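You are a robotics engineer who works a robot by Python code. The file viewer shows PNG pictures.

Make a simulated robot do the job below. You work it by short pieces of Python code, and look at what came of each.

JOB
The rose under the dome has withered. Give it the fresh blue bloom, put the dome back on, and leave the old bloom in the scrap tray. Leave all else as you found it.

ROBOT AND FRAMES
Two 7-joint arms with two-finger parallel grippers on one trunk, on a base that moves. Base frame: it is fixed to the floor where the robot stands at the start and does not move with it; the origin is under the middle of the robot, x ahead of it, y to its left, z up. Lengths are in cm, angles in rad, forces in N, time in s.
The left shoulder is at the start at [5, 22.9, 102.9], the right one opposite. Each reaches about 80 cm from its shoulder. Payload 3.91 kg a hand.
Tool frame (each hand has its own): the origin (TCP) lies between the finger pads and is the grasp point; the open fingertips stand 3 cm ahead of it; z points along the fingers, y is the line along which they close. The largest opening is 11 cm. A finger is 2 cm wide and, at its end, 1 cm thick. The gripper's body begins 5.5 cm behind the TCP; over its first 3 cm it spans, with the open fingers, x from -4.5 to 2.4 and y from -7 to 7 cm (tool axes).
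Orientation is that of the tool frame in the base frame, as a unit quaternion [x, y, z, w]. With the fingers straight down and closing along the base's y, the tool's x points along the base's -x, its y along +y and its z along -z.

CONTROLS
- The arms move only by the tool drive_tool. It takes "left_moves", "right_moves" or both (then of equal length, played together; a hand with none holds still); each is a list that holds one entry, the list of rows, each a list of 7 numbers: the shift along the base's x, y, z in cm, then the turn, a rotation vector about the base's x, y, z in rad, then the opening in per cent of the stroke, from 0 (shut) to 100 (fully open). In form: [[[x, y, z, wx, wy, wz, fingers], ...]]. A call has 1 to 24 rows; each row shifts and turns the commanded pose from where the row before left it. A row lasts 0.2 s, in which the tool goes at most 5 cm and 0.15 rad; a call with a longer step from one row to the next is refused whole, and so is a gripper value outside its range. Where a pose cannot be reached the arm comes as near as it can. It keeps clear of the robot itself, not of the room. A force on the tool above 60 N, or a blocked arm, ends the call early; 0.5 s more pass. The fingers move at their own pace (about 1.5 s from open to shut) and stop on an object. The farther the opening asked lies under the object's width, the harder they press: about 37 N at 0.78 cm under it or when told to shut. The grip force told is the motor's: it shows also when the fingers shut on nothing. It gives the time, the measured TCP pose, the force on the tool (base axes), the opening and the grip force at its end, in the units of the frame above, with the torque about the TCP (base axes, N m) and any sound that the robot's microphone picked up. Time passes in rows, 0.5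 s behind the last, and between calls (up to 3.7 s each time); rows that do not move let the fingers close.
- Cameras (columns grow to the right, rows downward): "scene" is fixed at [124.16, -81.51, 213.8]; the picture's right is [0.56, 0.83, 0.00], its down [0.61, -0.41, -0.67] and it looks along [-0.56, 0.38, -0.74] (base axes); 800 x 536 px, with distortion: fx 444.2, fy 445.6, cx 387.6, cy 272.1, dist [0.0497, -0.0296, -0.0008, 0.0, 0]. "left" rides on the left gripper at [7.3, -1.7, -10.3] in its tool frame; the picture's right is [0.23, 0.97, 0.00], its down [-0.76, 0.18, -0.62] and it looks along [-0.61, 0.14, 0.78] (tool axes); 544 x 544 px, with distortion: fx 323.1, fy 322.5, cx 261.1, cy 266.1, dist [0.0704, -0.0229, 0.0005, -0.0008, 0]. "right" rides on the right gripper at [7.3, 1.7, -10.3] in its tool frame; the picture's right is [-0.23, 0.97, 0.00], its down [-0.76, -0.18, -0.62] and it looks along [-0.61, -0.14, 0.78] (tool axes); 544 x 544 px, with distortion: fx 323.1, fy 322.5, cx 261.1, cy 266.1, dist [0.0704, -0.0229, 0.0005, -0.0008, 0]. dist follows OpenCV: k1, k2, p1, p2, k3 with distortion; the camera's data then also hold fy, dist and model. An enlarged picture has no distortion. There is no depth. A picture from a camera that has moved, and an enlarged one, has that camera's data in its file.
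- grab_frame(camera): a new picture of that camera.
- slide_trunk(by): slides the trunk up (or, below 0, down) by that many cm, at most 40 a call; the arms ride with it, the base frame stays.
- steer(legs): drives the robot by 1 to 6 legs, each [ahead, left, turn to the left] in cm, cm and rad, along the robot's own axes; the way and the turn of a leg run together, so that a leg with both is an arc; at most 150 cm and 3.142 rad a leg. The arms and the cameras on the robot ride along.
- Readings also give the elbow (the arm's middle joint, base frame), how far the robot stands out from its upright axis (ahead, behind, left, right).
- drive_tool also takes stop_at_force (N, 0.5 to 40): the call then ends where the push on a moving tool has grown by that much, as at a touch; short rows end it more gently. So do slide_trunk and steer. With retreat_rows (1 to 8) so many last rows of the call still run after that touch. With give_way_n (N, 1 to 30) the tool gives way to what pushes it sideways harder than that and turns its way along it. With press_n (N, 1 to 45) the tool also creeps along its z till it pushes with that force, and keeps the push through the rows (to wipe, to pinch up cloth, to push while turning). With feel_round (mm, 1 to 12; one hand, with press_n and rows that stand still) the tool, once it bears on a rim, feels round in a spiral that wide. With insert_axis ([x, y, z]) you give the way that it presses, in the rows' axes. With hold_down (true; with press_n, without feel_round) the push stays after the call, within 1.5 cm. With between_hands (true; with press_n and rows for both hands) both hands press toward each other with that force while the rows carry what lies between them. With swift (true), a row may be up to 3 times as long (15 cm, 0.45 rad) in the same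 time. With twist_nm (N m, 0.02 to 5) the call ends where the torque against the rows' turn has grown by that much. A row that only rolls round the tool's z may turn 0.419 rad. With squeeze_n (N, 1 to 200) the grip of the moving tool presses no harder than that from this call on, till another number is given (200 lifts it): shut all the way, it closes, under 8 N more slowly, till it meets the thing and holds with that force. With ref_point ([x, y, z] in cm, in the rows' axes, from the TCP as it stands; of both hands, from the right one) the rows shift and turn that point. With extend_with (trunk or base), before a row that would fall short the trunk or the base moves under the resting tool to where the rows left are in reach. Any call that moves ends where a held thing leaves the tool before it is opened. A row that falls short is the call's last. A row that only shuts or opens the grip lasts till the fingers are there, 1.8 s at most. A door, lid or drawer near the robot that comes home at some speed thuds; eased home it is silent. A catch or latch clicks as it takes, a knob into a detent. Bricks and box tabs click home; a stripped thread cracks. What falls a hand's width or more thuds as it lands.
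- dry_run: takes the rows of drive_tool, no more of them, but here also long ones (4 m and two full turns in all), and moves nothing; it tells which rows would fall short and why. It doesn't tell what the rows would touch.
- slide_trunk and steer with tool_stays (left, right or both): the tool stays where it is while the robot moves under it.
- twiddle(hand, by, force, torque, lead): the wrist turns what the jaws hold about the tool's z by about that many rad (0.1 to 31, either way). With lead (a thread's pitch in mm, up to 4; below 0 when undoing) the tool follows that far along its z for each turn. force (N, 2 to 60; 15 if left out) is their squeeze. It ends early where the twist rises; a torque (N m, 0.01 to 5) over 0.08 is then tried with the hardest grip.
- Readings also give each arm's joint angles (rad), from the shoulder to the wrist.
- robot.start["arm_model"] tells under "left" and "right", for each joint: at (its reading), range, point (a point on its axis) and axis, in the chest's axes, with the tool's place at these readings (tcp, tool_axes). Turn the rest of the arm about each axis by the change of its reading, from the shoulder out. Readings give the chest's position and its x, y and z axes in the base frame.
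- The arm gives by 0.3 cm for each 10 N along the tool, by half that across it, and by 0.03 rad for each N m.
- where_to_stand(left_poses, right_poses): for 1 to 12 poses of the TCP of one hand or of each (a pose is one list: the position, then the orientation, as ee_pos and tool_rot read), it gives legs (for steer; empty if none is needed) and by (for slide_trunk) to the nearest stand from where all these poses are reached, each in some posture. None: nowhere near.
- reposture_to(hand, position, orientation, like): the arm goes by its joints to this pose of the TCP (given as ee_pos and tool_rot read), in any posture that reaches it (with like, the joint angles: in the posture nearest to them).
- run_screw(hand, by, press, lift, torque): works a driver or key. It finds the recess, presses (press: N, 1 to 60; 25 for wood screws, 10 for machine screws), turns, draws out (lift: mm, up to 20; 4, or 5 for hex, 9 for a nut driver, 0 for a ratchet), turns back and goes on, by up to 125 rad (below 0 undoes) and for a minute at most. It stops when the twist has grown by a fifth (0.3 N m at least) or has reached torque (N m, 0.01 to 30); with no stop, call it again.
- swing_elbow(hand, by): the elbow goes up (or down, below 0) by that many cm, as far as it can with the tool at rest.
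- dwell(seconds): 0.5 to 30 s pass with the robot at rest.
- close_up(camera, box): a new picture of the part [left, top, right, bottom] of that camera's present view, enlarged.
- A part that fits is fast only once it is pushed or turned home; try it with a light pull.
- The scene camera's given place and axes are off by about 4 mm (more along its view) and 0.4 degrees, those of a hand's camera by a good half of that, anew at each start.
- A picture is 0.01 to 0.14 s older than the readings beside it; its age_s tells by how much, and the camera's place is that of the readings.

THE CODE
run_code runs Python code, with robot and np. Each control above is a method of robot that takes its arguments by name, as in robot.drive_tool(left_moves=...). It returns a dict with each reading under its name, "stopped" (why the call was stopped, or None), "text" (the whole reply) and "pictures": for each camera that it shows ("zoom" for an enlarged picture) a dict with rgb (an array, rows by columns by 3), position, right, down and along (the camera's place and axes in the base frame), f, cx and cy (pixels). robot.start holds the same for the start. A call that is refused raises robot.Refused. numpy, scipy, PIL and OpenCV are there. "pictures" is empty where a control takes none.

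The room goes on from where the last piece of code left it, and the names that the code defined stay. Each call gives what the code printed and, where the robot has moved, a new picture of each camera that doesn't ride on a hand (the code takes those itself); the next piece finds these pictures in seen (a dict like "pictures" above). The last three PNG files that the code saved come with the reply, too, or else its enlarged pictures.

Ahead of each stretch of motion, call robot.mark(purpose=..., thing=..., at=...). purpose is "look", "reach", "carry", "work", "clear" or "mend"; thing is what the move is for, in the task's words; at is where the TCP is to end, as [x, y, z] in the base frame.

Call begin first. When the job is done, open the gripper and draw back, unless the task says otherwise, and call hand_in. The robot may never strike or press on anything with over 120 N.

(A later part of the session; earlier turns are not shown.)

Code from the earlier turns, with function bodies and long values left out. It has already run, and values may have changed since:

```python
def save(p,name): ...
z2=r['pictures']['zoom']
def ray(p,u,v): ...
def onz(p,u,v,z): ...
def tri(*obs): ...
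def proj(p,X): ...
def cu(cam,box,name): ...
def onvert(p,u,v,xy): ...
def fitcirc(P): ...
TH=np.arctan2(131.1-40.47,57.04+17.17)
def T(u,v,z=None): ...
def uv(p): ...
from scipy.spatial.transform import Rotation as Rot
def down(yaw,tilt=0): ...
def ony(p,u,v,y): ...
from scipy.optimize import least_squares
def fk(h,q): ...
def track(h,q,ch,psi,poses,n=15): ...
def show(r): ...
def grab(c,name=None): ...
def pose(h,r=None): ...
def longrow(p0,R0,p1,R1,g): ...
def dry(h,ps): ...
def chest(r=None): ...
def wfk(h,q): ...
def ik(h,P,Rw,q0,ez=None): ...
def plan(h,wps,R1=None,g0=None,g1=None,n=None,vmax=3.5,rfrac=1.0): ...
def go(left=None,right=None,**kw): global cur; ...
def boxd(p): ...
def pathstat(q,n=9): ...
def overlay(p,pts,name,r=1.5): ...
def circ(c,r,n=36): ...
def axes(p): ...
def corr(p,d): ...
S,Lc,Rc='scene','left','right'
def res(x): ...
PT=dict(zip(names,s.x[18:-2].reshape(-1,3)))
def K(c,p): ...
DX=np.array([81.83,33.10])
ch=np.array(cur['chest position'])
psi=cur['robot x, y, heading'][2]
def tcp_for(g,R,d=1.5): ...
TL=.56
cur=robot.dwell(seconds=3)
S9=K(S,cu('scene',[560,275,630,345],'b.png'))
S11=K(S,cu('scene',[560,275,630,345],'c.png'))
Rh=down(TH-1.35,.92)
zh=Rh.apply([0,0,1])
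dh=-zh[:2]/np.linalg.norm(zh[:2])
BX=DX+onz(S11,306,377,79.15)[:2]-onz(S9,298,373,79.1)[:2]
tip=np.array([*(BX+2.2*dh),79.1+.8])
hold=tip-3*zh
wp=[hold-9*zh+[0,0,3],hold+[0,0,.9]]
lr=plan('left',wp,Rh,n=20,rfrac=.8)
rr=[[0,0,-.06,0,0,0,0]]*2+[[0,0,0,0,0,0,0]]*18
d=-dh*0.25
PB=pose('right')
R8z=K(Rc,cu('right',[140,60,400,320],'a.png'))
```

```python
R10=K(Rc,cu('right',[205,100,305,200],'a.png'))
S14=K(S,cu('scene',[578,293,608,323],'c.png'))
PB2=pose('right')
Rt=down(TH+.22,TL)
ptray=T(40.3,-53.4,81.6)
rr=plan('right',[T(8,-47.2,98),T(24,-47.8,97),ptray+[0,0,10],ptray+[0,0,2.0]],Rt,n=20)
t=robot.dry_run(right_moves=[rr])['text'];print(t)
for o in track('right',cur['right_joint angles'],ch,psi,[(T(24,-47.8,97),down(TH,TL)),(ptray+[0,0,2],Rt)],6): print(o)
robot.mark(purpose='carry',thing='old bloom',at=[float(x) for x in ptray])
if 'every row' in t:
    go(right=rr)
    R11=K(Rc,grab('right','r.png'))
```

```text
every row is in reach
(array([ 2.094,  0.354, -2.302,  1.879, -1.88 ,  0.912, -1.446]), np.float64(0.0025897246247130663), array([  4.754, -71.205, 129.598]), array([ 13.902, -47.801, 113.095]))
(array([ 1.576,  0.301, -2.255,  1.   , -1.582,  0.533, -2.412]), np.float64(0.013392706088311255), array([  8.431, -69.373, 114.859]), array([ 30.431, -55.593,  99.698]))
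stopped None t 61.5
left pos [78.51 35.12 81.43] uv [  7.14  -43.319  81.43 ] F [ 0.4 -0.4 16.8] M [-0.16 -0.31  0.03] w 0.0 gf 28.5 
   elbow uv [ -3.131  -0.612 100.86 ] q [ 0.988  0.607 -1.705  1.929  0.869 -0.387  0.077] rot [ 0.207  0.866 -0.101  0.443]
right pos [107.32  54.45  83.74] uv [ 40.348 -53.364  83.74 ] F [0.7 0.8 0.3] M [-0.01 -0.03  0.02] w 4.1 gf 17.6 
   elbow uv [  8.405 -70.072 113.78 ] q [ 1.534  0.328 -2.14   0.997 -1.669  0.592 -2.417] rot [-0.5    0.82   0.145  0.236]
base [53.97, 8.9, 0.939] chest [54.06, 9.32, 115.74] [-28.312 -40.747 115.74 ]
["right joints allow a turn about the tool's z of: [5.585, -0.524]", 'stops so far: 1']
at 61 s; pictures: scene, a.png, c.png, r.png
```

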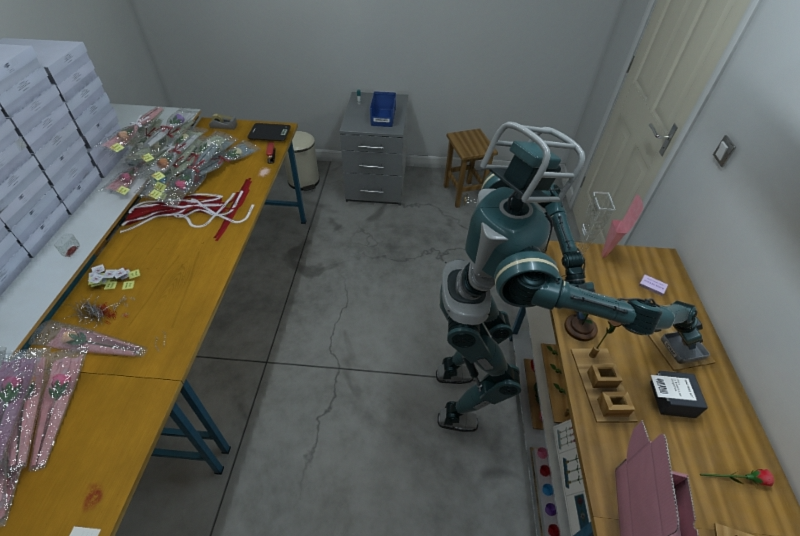

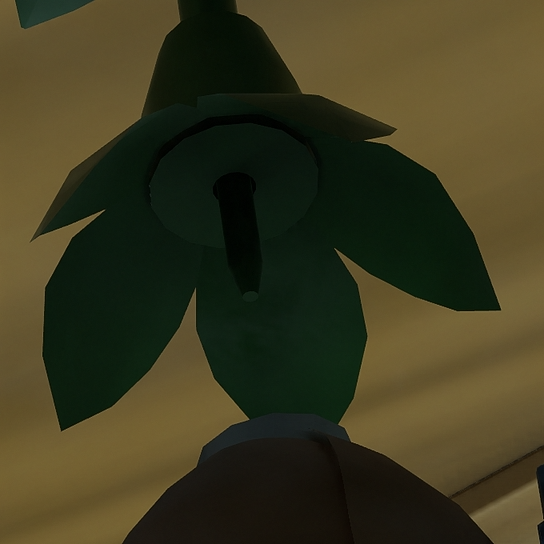

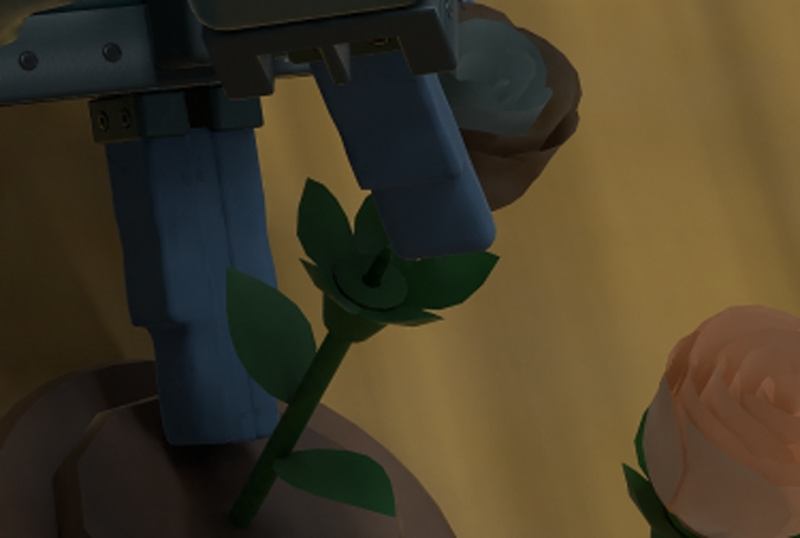

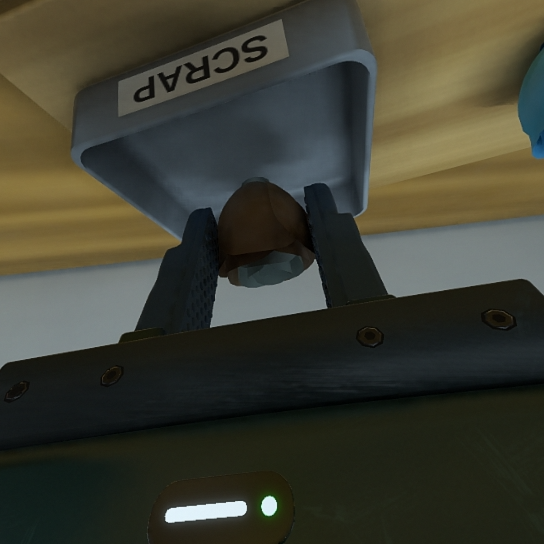

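```python
go(right=[[0,0,-z,0,0,0,0] for z in (.4,.5,.4,.3,.2,.15,.15,.15,.15,.15,.15,.15,.15)],stop_at_force=3)
ZT=cur['right_ee_pos'][2]
R12=K(Rc,cu('right',[140,60,400,320],'a.png'))
if cur['stopped'] and ZT<82.4:
    robot.mark(purpose='clear',thing='old bloom',at=[float(x) for x in ptray+[0,0,6]])
    go(right=[[0,0,0,0,0,0,55]])
    R13=K(Rc,grab('right','r.png'))
Rb_=down(TH+.1,TL)
for o in track('right',cur['right_joint angles'],ch,psi,[(T(35,-41,88),Rb_),(T(36.4,-40.5,81.3),Rb_)],6): print(o)
```

```text
stopped stopped in row 12 (right hand): the force on the tool changed by as much as was asked; the commanded pose now lies on the row's line, as far along as the tool got t 64.3
left pos [78.51 35.12 81.43] uv [  7.14  -43.319  81.43 ] F [-0.5  0.  16.9] M [-0.13 -0.28 -0.01] w 0.0 gf 28.7 
   elbow uv [ -3.131  -0.612 100.86 ] q [ 0.988  0.607 -1.705  1.929  0.869 -0.387  0.077] rot [ 0.207  0.866 -0.101  0.443]
right pos [107.21  54.45  81.29] uv [ 40.278 -53.279  81.29 ] F [-0.3 -0.2  0.9] M [ 0.02  0.02 -0.01] w 4.1 gf 16.9 
   elbow uv [  7.908 -69.354 111.85 ] q [ 1.478  0.304 -2.136  0.934 -1.67   0.557 -2.445] rot [-0.505  0.818  0.147  0.235]
base [53.97, 8.9, 0.939] chest [54.06, 9.31, 115.74] [-28.32  -40.753 115.74 ]
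["right joints allow a turn about the tool's z of: [5.585, -0.524]", 'stops so far: 1', "stopped in row 12 (right hand): the force on the tool changed by as much as was asked; the commanded pose now lies on the row's line, as far along as the tool got"]
stopped None t 65.6
left pos [78.51 35.12 81.43] uv [  7.14  -43.319  81.43 ] F [-0.6  0.1 17.1] M [-0.12 -0.27 -0.01] w 0.0 gf 28.9 
   elbow uv [ -3.131  -0.612 100.86 ] q [ 0.988  0.607 -1.705  1.927  0.869 -0.387  0.077] rot [ 0.207  0.866 -0.101  0.443]
right pos [107.36  54.41  81.37] uv [ 40.342 -53.42   81.37 ] F [ 0.3 -0.7 -0.3] M [-0.01  0.    0.  ] w 6.09 gf 0.1 
   elbow uv [  8.022 -69.415 111.93 ] q [ 1.477  0.305 -2.136  0.934 -1.67   0.555 -2.445] rot [-0.505  0.817  0.147  0.237]
base [53.97, 8.9, 0.939] chest [54.07, 9.31, 115.74] [-28.313 -40.761 115.74 ]
["right joints allow a turn about the tool's z of: [5.585, -0.524]", 'stops so far: 1']
(array([ 1.657,  0.119, -2.155,  1.179, -1.853,  0.815, -1.869]), np.float64(0.0010206657445668353), array([  9.007, -63.651, 117.545]), array([ 24.958, -42.006, 104.098]))
(array([ 1.486,  0.027, -2.18 ,  0.939, -1.868,  0.723, -1.932]), np.float64(0.0016781770533181987), array([  8.722, -60.837, 112.203]), array([ 26.355, -41.505,  97.398]))
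at 66 s; pictures: scene, a.png, r.png
```

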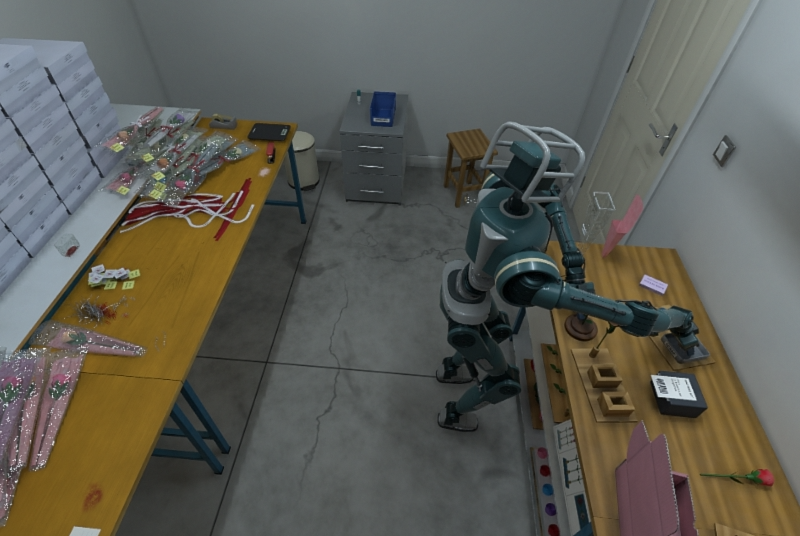

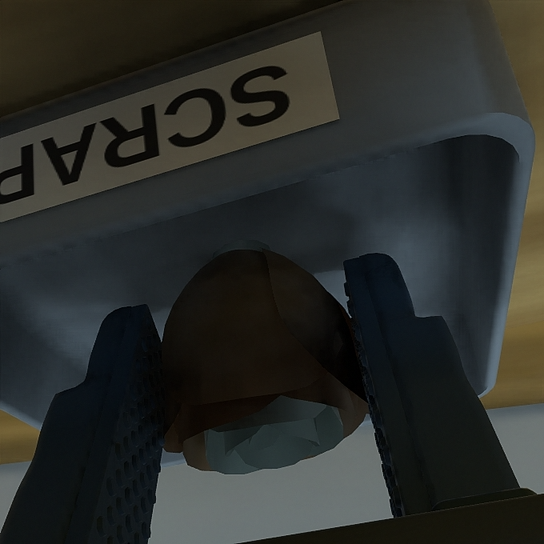

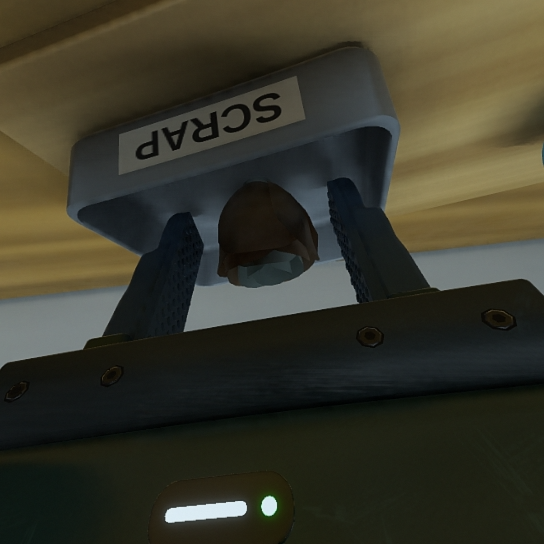

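```python
fw=lambda R:(lambda z:np.array([z[0],z[1],0])/np.linalg.norm(z[:2]))(R.apply([0,0,1]))
BL=PT['blue'].copy()
pb=np.array([BL[0],BL[1],81.0])-0.9*fw(Rb_)
p,R=pose('right')
rr=plan('right',[p+[0,0,8]-fw(R)*1.5,pb+[0,0,7.5]-1.5*fw(Rb_),pb+[0,0,4.5]-1.0*fw(Rb_)],Rb_,n=14,g1=68)
for r_ in rr[:4]: r_[6]=55
robot.mark(purpose='reach',thing='fresh blue bloom',at=[float(x) for x in pb])
go(right=rr)
R14=K(Rc,cu('right',[140,20,400,280],'a.png'))
overlay(R14,circ([BL[0],BL[1],81.3],2.2)+circ([BL[0],BL[1],76.9],.7)+[[BL[0],BL[1],z] for z in np.arange(76.7,81.8,1)],'b.png')
S15=K(S,cu('scene',[570,270,730,380],'c.png'))
```

```text
stopped None t 69.0
left pos [78.52 35.12 81.43] uv [  7.146 -43.327  81.43 ] F [-0.1  0.9 16.9] M [-0.14 -0.29 -0.01] w 0.0 gf 29.0 
   elbow uv [ -3.131  -0.612 100.86 ] q [ 0.988  0.607 -1.705  1.927  0.869 -0.387  0.077] rot [ 0.207  0.866 -0.101  0.443]
right pos [94.56 59.23 85.41] uv [ 35.962 -40.463  85.41 ] F [ 0.  -0.3 -0.1] M [0.01 0.   0.02] w 7.41 gf 0.1 
   elbow uv [  9.125 -62.554 114.98 ] q [ 1.58   0.073 -2.143  1.054 -1.85   0.789 -1.927] rot [-0.455  0.847  0.131  0.243]
base [53.97, 8.9, 0.939] chest [54.07, 9.32, 115.74] [-28.306 -40.755 115.74 ]
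["right joints allow a turn about the tool's z of: [5.411, -1.047]", 'stops so far: 1']
at 69 s; pictures: scene, a.png, b.png, c.png
```

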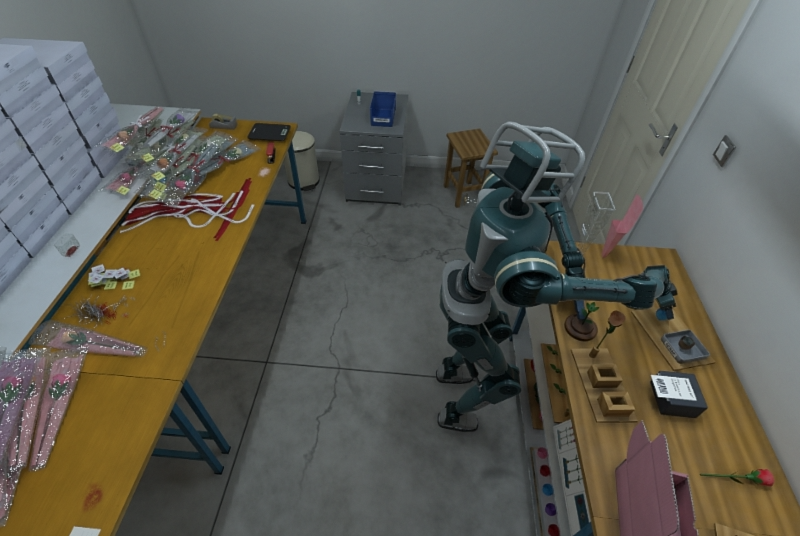

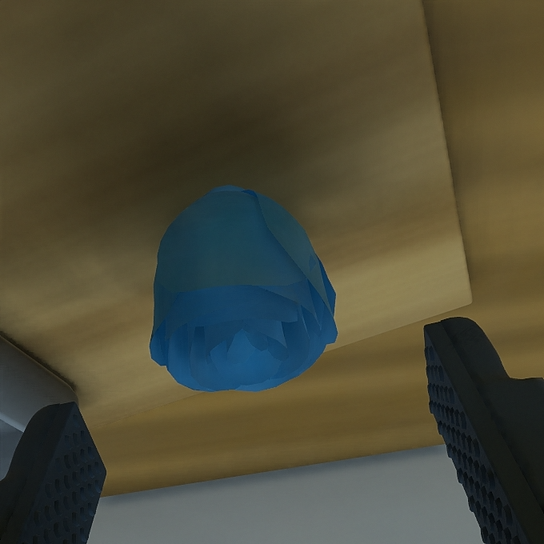

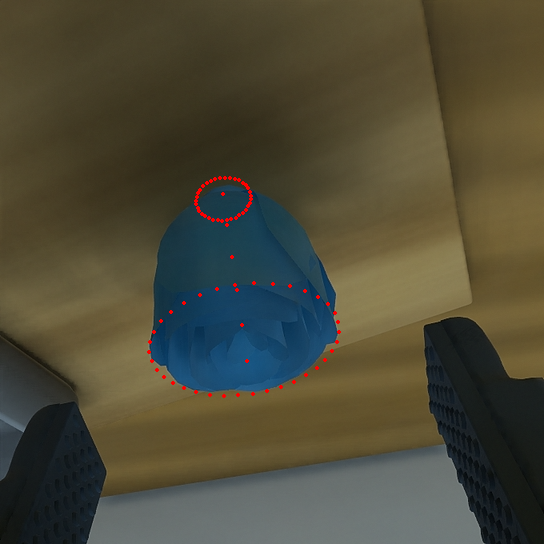

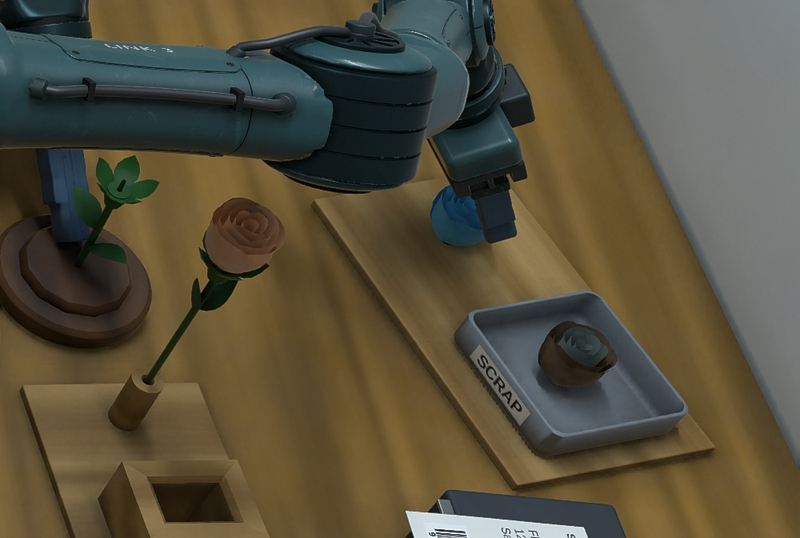

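```python
pk=onz(K(S,z2),360,430,76.9);ptop=onvert(K(S,z2),500,215,pk[:2])[0];print('pink top',uv(ptop))
S16=K(S,cu('scene',[578,293,608,323],'c.png'))
assert ptop[2]<101.8
pb=pb+0.05*np.array([-fw(Rb_)[1],fw(Rb_)[0],0])+[0,0,.15]
go(right=plan('right',[pb],Rb_,n=7))
R15=K(Rc,cu('right',[140,60,400,320],'a.png'))
S17=K(S,cu('scene',[590,280,690,350],'b.png'))
```

```text
pink top [  9.968 -59.237 100.425]
stopped None t 70.8
left pos [78.51 35.12 81.43] uv [  7.14  -43.319  81.43 ] F [-0.1  0.3 17.8] M [-0.16 -0.29  0.01] w 0.0 gf 28.8 
   elbow uv [ -3.131  -0.612 100.86 ] q [ 0.988  0.607 -1.705  1.927  0.869 -0.387  0.077] rot [ 0.207  0.866 -0.101  0.443]
right pos [95.32 59.96 81.09] uv [ 37.009 -40.588  81.09 ] F [ 0.6 -0.4  0.1] M [-0.03  0.    0.01] w 7.41 gf 0.0 
   elbow uv [  8.552 -60.465 111.4  ] q [ 1.463  0.012 -2.15   0.878 -1.85   0.731 -1.984] rot [-0.451  0.849  0.129  0.244]
base [53.97, 8.9, 0.939] chest [54.07, 9.32, 115.74] [-28.306 -40.755 115.74 ]
["right joints allow a turn about the tool's z of: [5.236, -1.047]", 'stops so far: 1']
at 71 s; pictures: scene, c.png, a.png, b.png
```

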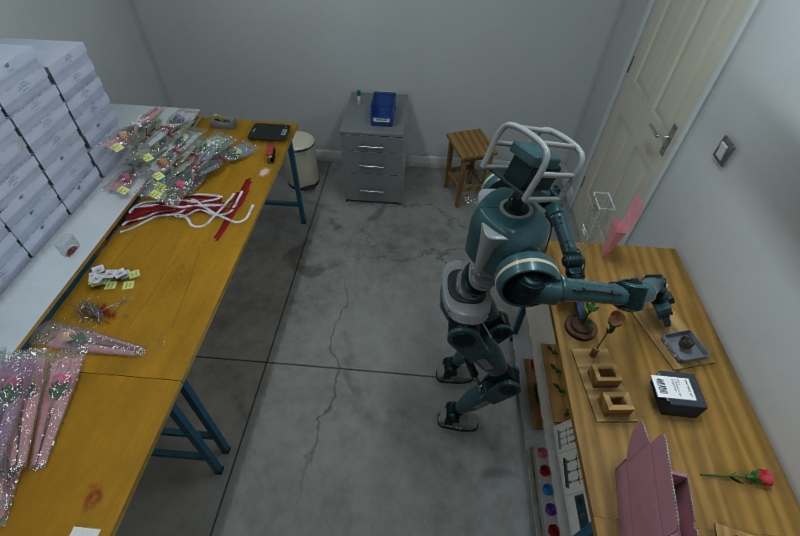

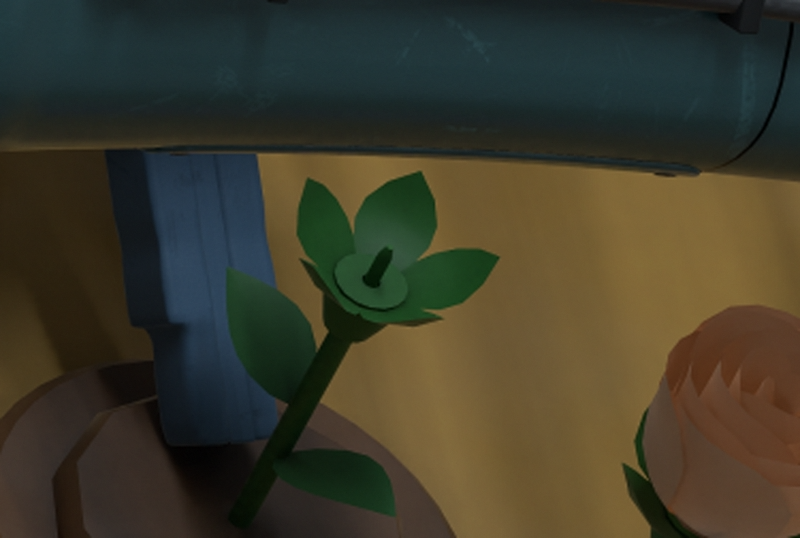

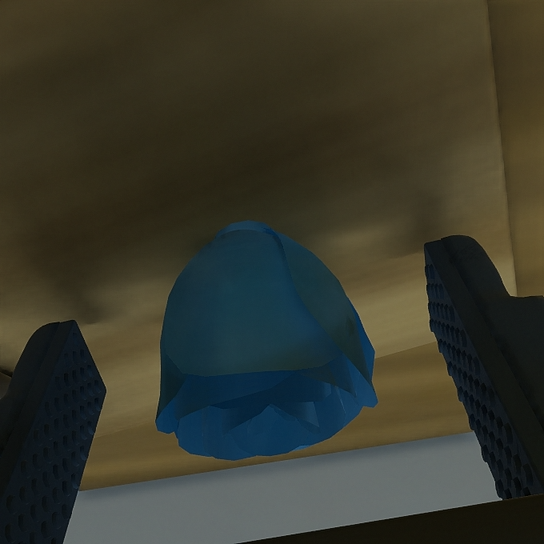

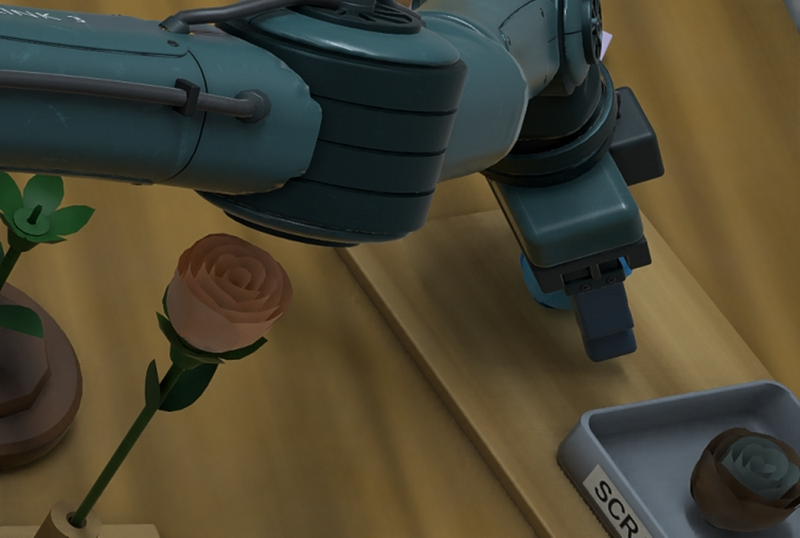

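```python
go(right=[[0,0,0,0,0,0,0]],squeeze_n=18)
PBL=pose('right')
R16=K(Rc,cu('right',[140,60,400,320],'a.png'))
R16z=K(Rc,cu('right',[205,130,305,230],'b.png'))
```

```text
stopped None t 72.7
left pos [78.51 35.12 81.43] uv [  7.14  -43.319  81.43 ] F [ 1.   0.5 16.7] M [-0.15 -0.29  0.  ] w 0.0 gf 28.3 
   elbow uv [ -3.131  -0.612 100.86 ] q [ 0.988  0.607 -1.705  1.927  0.869 -0.387  0.077] rot [ 0.207  0.866 -0.101  0.443]
right pos [95.32 59.96 81.11] uv [ 37.009 -40.588  81.11 ] F [-0.4  0.6  1. ] M [-0.01  0.01  0.05] w 4.13 gf 17.4 
   elbow uv [  8.495 -60.175 111.11 ] q [ 1.463  0.012 -2.152  0.878 -1.852  0.733 -1.983] rot [-0.451  0.849  0.129  0.244]
base [53.97, 8.9, 0.939] chest [54.06, 9.31, 115.74] [-28.32  -40.753 115.74 ]
["right joints allow a turn about the tool's z of: [5.236, -1.047]", 'stops so far: 1']
at 73 s; pictures: scene, a.png, b.png
```

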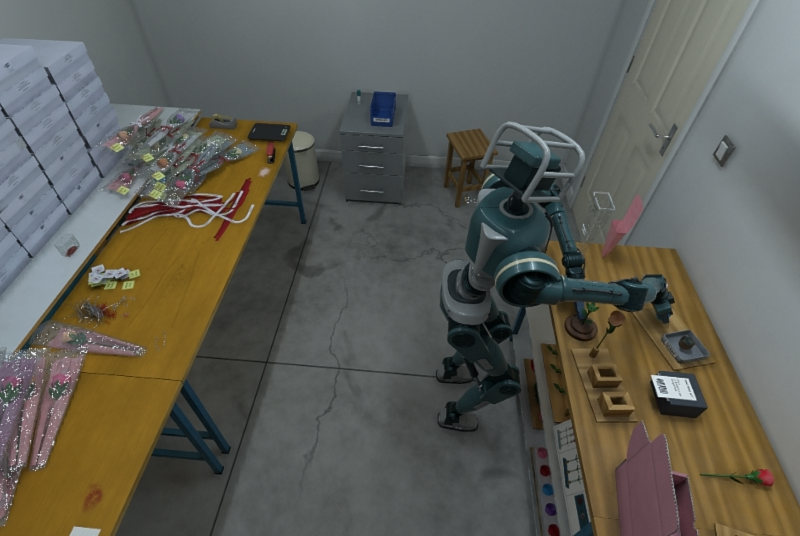

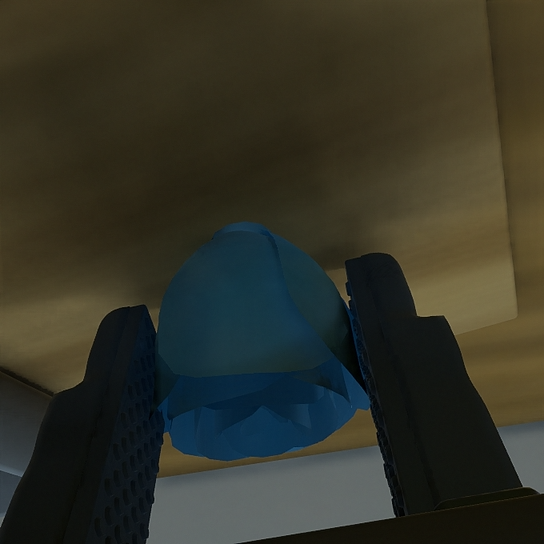

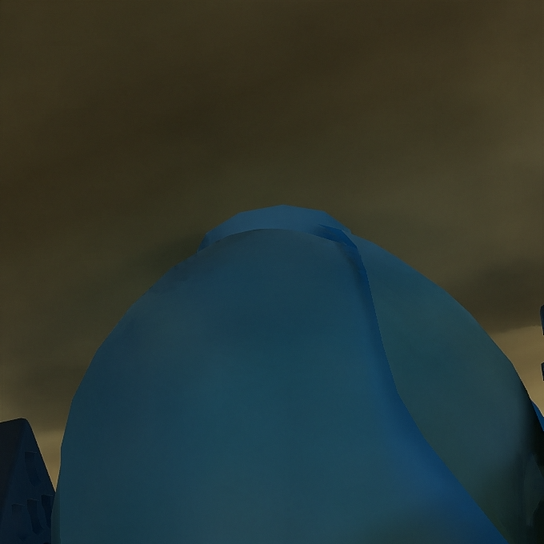

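```python
pegb,e1=tri((R10,234,186),(S16,371,280));pegt,e2=tri((R10,250,296),(S16,389,249));print(pegb,e1,pegt,e2)
oc=[(203,447),(232,424),(275,413),(316,415),(345,428)]
bc=[(206,234),(239,213),(281,205),(322,211),(349,228)]
def cfix(p,pts,z,r):
    P=np.array([onz(p,u,v,z)[:2] for u,v in pts]);f=P.mean(0)-p['position'][:2];f/=np.linalg.norm(f)
    s=least_squares(lambda c:np.linalg.norm(P-c,axis=1)-r,P.mean(0)+f*r);return s.x,np.abs(s.fun).max()
for z in (90.5,90.7,90.9,91.1):
    P=np.array([onz(R10,u,v,z) for u,v in oc]);print('old',z,fitcirc(P)[:2],np.linalg.norm(np.diff(P,axis=0),axis=1).mean())
for z in (76.6,76.8,77.0):
    P=np.array([onz(R16z,u,v,z) for u,v in bc]);print('blue',z,fitcirc(P)[:2],np.linalg.norm(np.diff(P,axis=0),axis=1).mean())
print(BL)
print(tri((R14,229,185),(R15,245,220)))
```

```text
[82.163 33.196 88.089] [0.15, 0.15] [82.202 33.197 89.291] [0.12, 0.12]
old 90.5 (array([82.82, 33.51]), np.float64(0.7575316218132218)) 0.38584803894469855
old 90.7 (array([82.57 , 33.351]), np.float64(0.7414529257467816)) 0.37765836980424783
old 90.9 (array([82.32 , 33.192]), np.float64(0.7253742296729782)) 0.3694687006637967
old 91.1 (array([82.07 , 33.033]), np.float64(0.7092955336187188)) 0.36127903152334706
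blue 76.6 (array([96.291, 61.152]), np.float64(0.7310071633028662)) 0.3726179968675863
blue 76.8 (array([96.105, 60.939]), np.float64(0.7153794060088005)) 0.36465202346197795
blue 77.0 (array([95.919, 60.726]), np.float64(0.6997516487036715)) 0.3566860500563719
[95.737 60.718 81.725]
(array([95.537, 60.655, 76.618]), [0.08, 0.08])
at 73 s; pictures: none, as the robot has not moved
```

```python
pB,RB=PBL
col=np.array([96.07,60.90,76.84]);colT=RB.inv().apply(col-pB);upT=RB.inv().apply([0,0,1]);print(colT,upT)
pO,RO=PB2;print('old in tool',RO.inv().apply(np.array([82.22,33.13,90.98])-pO))
Rs2=Rot.from_euler('z',-.3)*RB
PEG=np.array([82.22,33.13,88.05])
tgt=PEG+[0,0,2.1]-Rs2.apply(colT)
rr=plan('right',[pB+[0,0,9]-2*fw(RB),T(22,-45.5,99),tgt+[0,0,5],tgt],Rs2,n=22)
t=robot.dry_run(right_moves=[rr])['text'];print(t,uv(tgt))
robot.mark(purpose='carry',thing='fresh blue bloom',at=[float(x) for x in tgt-[0,0,2.1]])
if 'every row' in t:
    go(right=rr)
    R17=K(Rc,cu('right',[140,60,400,320],'a.png'))
    R17z=K(Rc,cu('right',[205,100,305,200],'b.png'))
    S18=K(S,cu('scene',[578,293,608,323],'c.png'))
```

```text
[ 1.249 -0.09   4.256] [-0.53  -0.001 -0.848]
old in tool [ 0.995 -0.025  4.344]
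every row is in reach [  6.797 -47.11   94.42 ]
stopped None t 77.3
left pos [78.52 35.17 81.42] uv [  7.185 -43.295  81.42 ] F [ 0.6  0.  18.8] M [-0.16 -0.31  0.01] w 0.0 gf 28.4 
   elbow uv [ -3.131  -0.612 100.86 ] q [ 0.99   0.609 -1.705  1.927  0.873 -0.384  0.075] rot [ 0.209  0.865 -0.103  0.444]
right pos [81.21 32.57 94.41] uv [  6.877 -47.024  94.41 ] F [-0.6  0.4 -0.3] M [-0.03  0.03  0.  ] w 4.13 gf 17.8 
   elbow uv [  6.292 -68.028 127.76 ] q [ 2.016  0.248 -2.143  2.358 -1.998  1.344 -0.717] rot [-0.32   0.907  0.092  0.259]
base [53.97, 8.9, 0.939] chest [54.04, 9.26, 115.62] [-28.371 -40.77  115.62 ]
["right joints allow a turn about the tool's z of: [4.189, -2.618]", 'stops so far: 1']
at 77 s; pictures: scene, a.png, b.png, c.png
```

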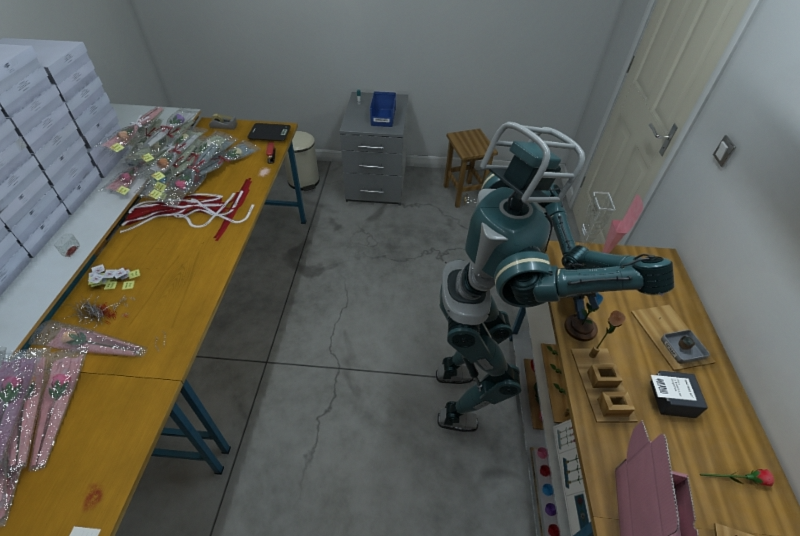

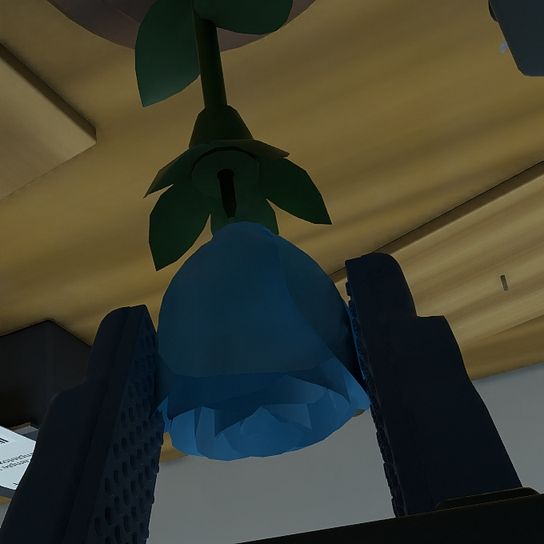

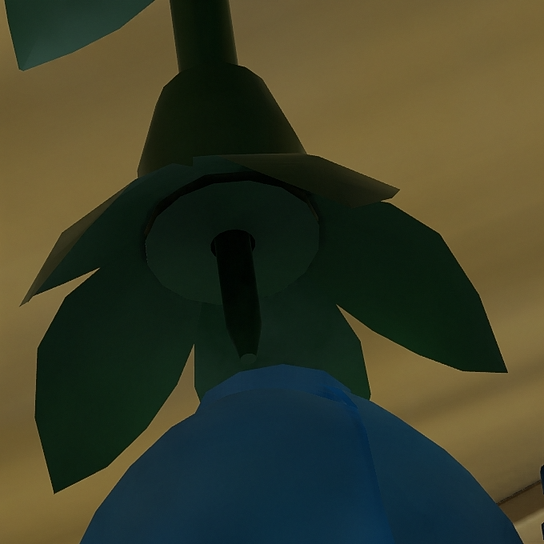

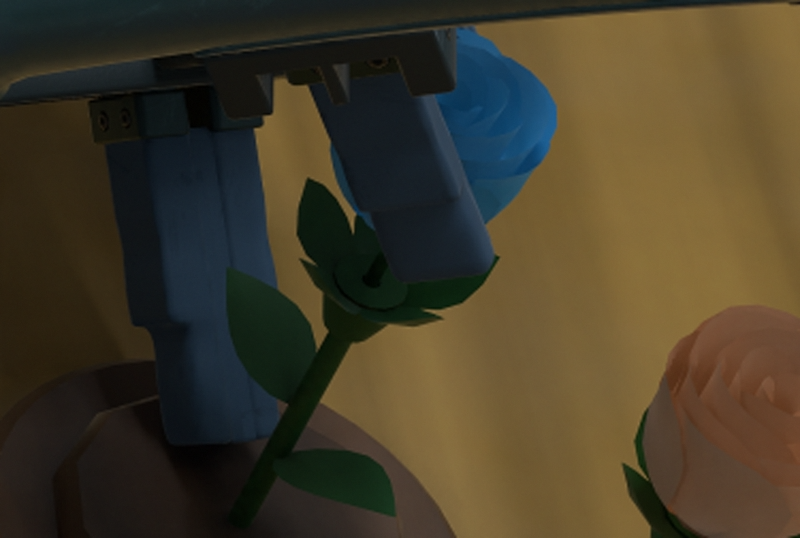

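```python
p,R=pose('right');cn=p+R.apply(colT);print('collar now',cn,R.apply(upT))
pb_=onz(R17z,233,242,88.05);pt_=onz(R17z,248,358,89.25);print(pb_,pt_)
print('R10',onz(R10,234,186,88.05),onz(R10,250,296,89.25))
overlay(S18,circ(cn+[0,0,4.2],2.25)+[cn+[0,0,z] for z in (0,1,2,3,4,4.7)],'a.png')
overlay(S14,circ(np.array([82.22,33.13,90.98])+[0,0,4.2],2.25)+[np.array([82.22,33.13,90.98])+[0,0,z] for z in (0,1,2,3,4,4.7)],'b.png')
S19=K(S,cu('scene',[648,300,678,330],'c.png'))
overlay(S19,[col],'c.png')
print('pin by right cam',onz(R17,503,276,76.84))
```

```text
collar now [82.189 33.249 90.137] [ 0.003 -0.     1.   ]
[82.3   33.144 88.05 ] [82.385 33.182 89.25 ]
R10 [82.082 33.049 88.05 ] [82.145 33.08  89.25 ]
pin by right cam [95.884 61.123 76.84 ]
at 77 s; pictures: a.png, b.png, c.png
```

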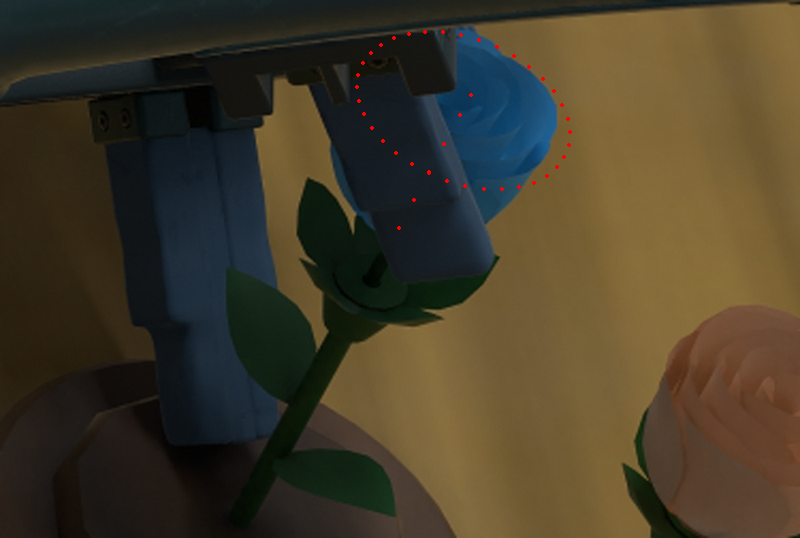

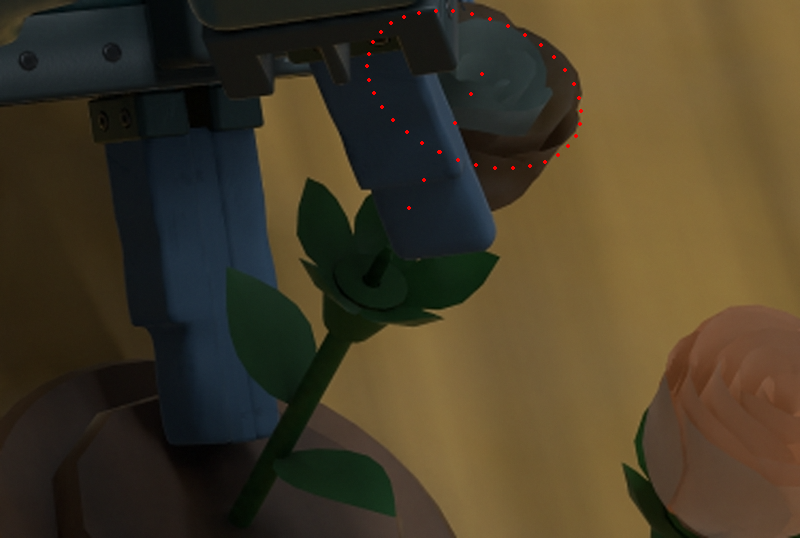

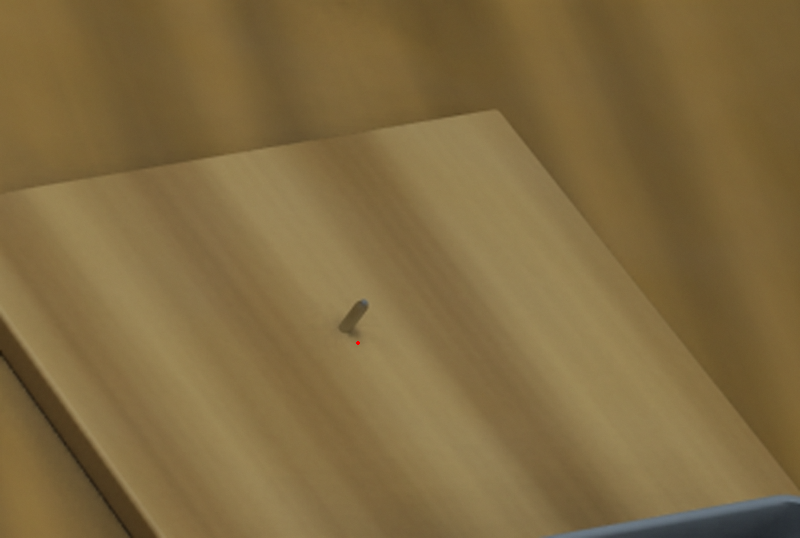

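```python
robot.mark(purpose='work',thing='fresh blue bloom',at=[81.45,32.56,92.2])
go(right=[[.12,-.005,-.2,0,0,0,0],[.12,-.005,-.3,0,0,0,0]]+[[0,0,-.2,0,0,0,0]]*2+[[0,0,-.15,0,0,0,0]]*10,stop_at_force=5)
R18=K(Rc,cu('right',[140,60,400,320],'a.png'))
R18z=K(Rc,cu('right',[205,100,305,200],'b.png'))
S20=K(S,cu('scene',[578,293,608,323],'c.png'))
```

```text
stopped stopped in row 11 (right hand): the force on the tool changed by as much as was asked; the commanded pose now lies on the row's line, as far along as the tool got t 80.0
left pos [78.51 35.17 81.42] uv [  7.179 -43.287  81.42 ] F [ 0.1 -0.1 18.6] M [-0.15 -0.3   0.02] w 0.0 gf 29.1 
   elbow uv [ -3.131  -0.612 100.86 ] q [ 0.99   0.609 -1.705  1.927  0.873 -0.384  0.075] rot [ 0.209  0.865 -0.103  0.444]
right pos [81.53 32.49 92.77] uv [  7.018 -47.322  92.77 ] F [ 0.4  0.2 -0.4] M [-0.05  0.02 -0.02] w 4.13 gf 17.4 
   elbow uv [  6.899 -67.491 126.45 ] q [ 1.976  0.237 -2.18   2.346 -2.054  1.339 -0.698] rot [-0.321  0.906  0.092  0.259]
base [53.97, 8.9, 0.939] chest [54.04, 9.26, 115.61] [-28.371 -40.77  115.61 ]
["right joints allow a turn about the tool's z of: [4.189, -2.618]", 'stops so far: 1', "stopped in row 11 (right hand): the force on the tool changed by as much as was asked; the commanded pose now lies on the row's line, as far along as the tool got"]
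at 80 s; pictures: scene, a.png, b.png, c.png
```

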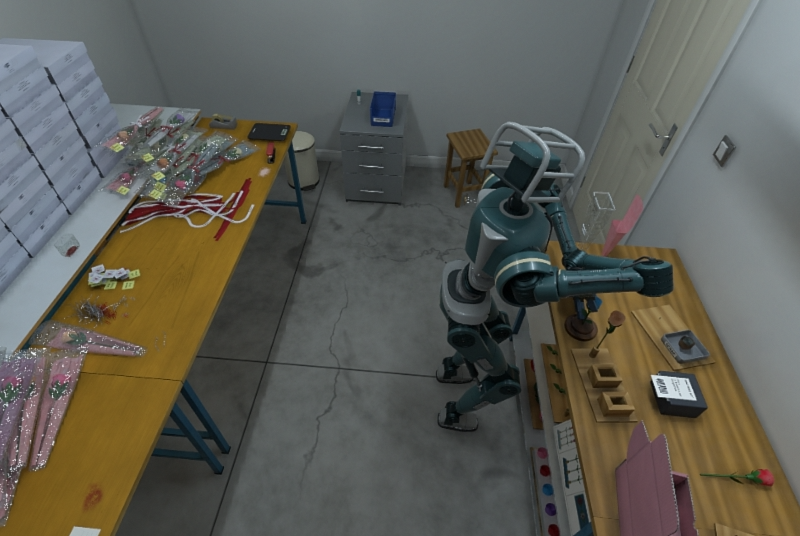

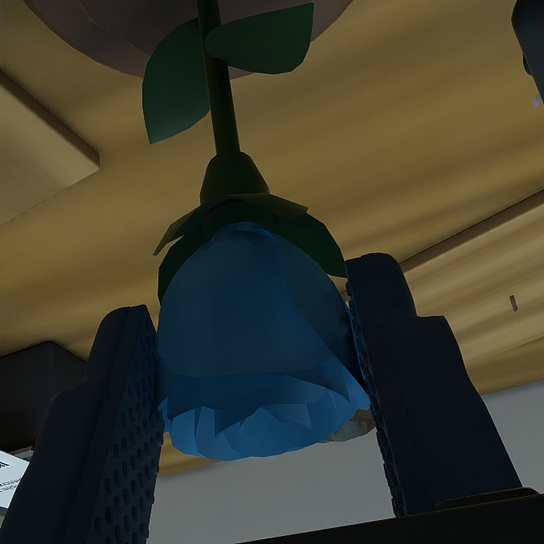

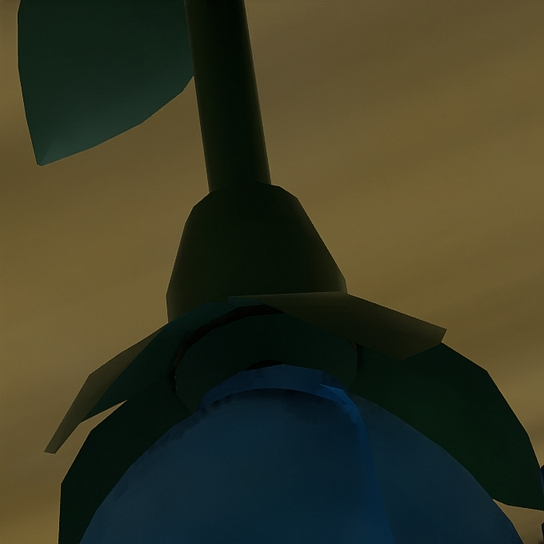

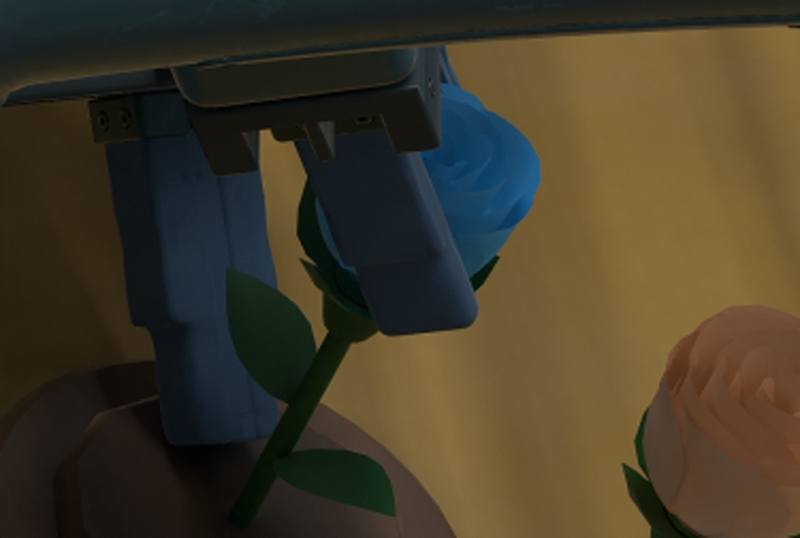

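```python
go(right=[[0,0,-.1,0,0,0,0]]*10,stop_at_force=18)
R19=K(Rc,cu('right',[140,60,400,320],'a.png'))
R19z=K(Rc,cu('right',[205,100,305,200],'b.png'))
S21=K(S,cu('scene',[578,293,608,323],'c.png'))
```

```text
stopped stopped in row 8 (right hand): the force on the tool changed by as much as was asked; the commanded pose now lies on the row's line, as far along as the tool got t 82.1
left pos [78.51 35.15 81.42] uv [  7.163 -43.3    81.42 ] F [-0.6 -0.6 18.8] M [-0.19 -0.3  -0.01] w 0.0 gf 28.8 
   elbow uv [ -3.131  -0.612 100.86 ] q [ 0.99   0.609 -1.705  1.927  0.873 -0.384  0.075] rot [ 0.208  0.865 -0.102  0.444]
right pos [81.51 32.46 92.73] uv [  6.982 -47.326  92.73 ] F [ 0.1 -1.3  1.7] M [ 0.03  0.   -0.05] w 4.13 gf 17.4 
   elbow uv [  6.808 -67.269 126.57 ] q [ 1.97   0.237 -2.182  2.351 -2.07   1.346 -0.682] rot [-0.318  0.906  0.097  0.262]
base [53.97, 8.9, 0.939] chest [54.04, 9.24, 115.6] [-28.386 -40.782 115.6  ]
["right joints allow a turn about the tool's z of: [4.189, -2.618]", 'stops so far: 1', "stopped in row 8 (right hand): the force on the tool changed by as much as was asked; the commanded pose now lies on the row's line, as far along as the tool got"]
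at 82 s; pictures: scene, a.png, b.png, c.png
```

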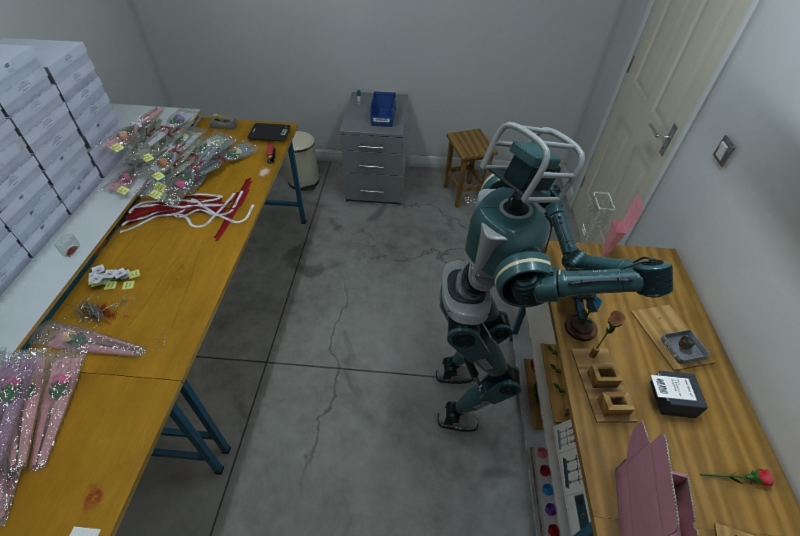

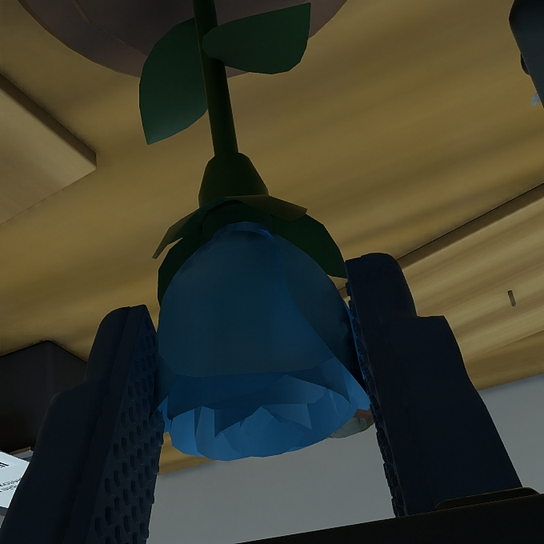

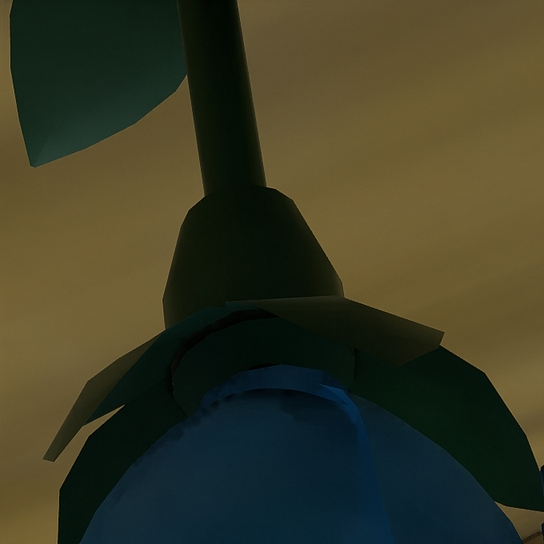

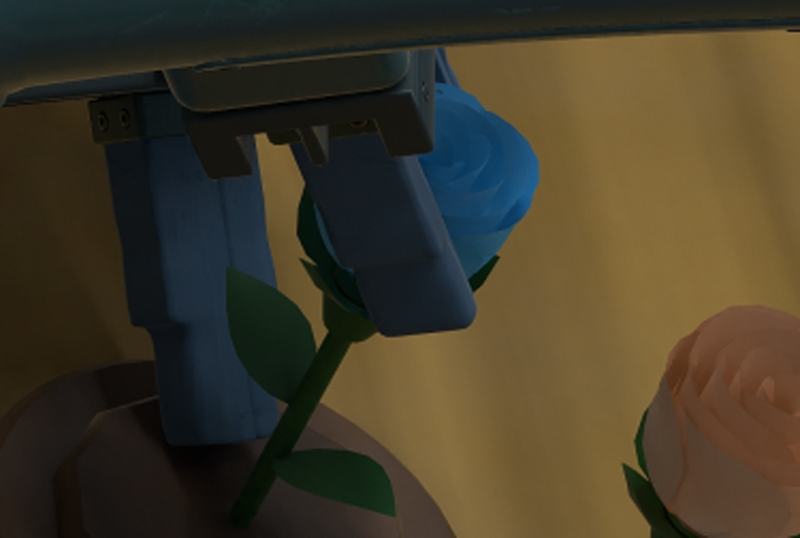

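```python
p,R=pose('right')
for n,o1,o2 in [('far',(R17z,55,492),(S16,499,256)),('left',(R17z,507,372),(S16,308,178)),('nearleft',(R17z,400,190),(S16,301,259)),('nearright',(R17z,21,304),(S16,443,319))]:
    X,e=tri(o1,o2);print(n,X,e,'r',np.linalg.norm(X[:2]-PEG[:2]),'tool now',R.inv().apply(X-p),'tool old',PB[1].inv().apply(X-PB[0]))
def bright(p,name,pts=None,g=2.2):
    q=dict(p);q['rgb']=255*(np.array(p['rgb'])/255.)**(1/g)
    overlay(q,pts,name,1.2) if pts is not None else save(q,name)
ctr=onz(R19z,264,372,88.05);print('disc',ctr)
bc2=[(u,v+163.2) for u,v in bc]
for z in (88.4,88.5,88.6,88.7,88.8):
    print(z,fitcirc([onz(R19z,u-3,v-2,z) for u,v in bc2])[:2])
bright(R19z,'a.png',circ(ctr,.8))
bright(R8z,'b.png');bright(R19,'c.png')
```

```text
far [84.162 32.701 90.532] [1.05, 1.05] r 1.98906069160017 tool now [-0.699 -1.496  3.033] tool old [-1.38  -1.669  2.862]
left [80.018 33.476 90.411] [0.75, 0.75] r 2.229275189681655 tool now [1.696 1.706 1.688] tool old [0.99 1.56 1.54]
nearleft [80.783 33.5   88.012] [0.66, 0.66] r 1.4837679960223709 tool now [2.465 1.223 4.038] tool old [1.754 1.075 3.891]
nearright [83.925 32.282 88.567] [0.86, 0.86] r 1.904036771001498 tool now [ 0.732 -1.691  4.449] tool old [ 0.046 -1.856  4.283]
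disc [82.364 33.207 88.05 ]
88.4 (array([82.527, 33.298]), np.float64(0.7190609709021436))
88.5 (array([82.406, 33.222]), np.float64(0.7111880243016979))
88.6 (array([82.285, 33.146]), np.float64(0.7033150776937204))
88.7 (array([82.164, 33.07 ]), np.float64(0.6954421310745219))
88.8 (array([82.043, 32.994]), np.float64(0.6875691844772825))
at 82 s; pictures: a.png, b.png, c.png
```

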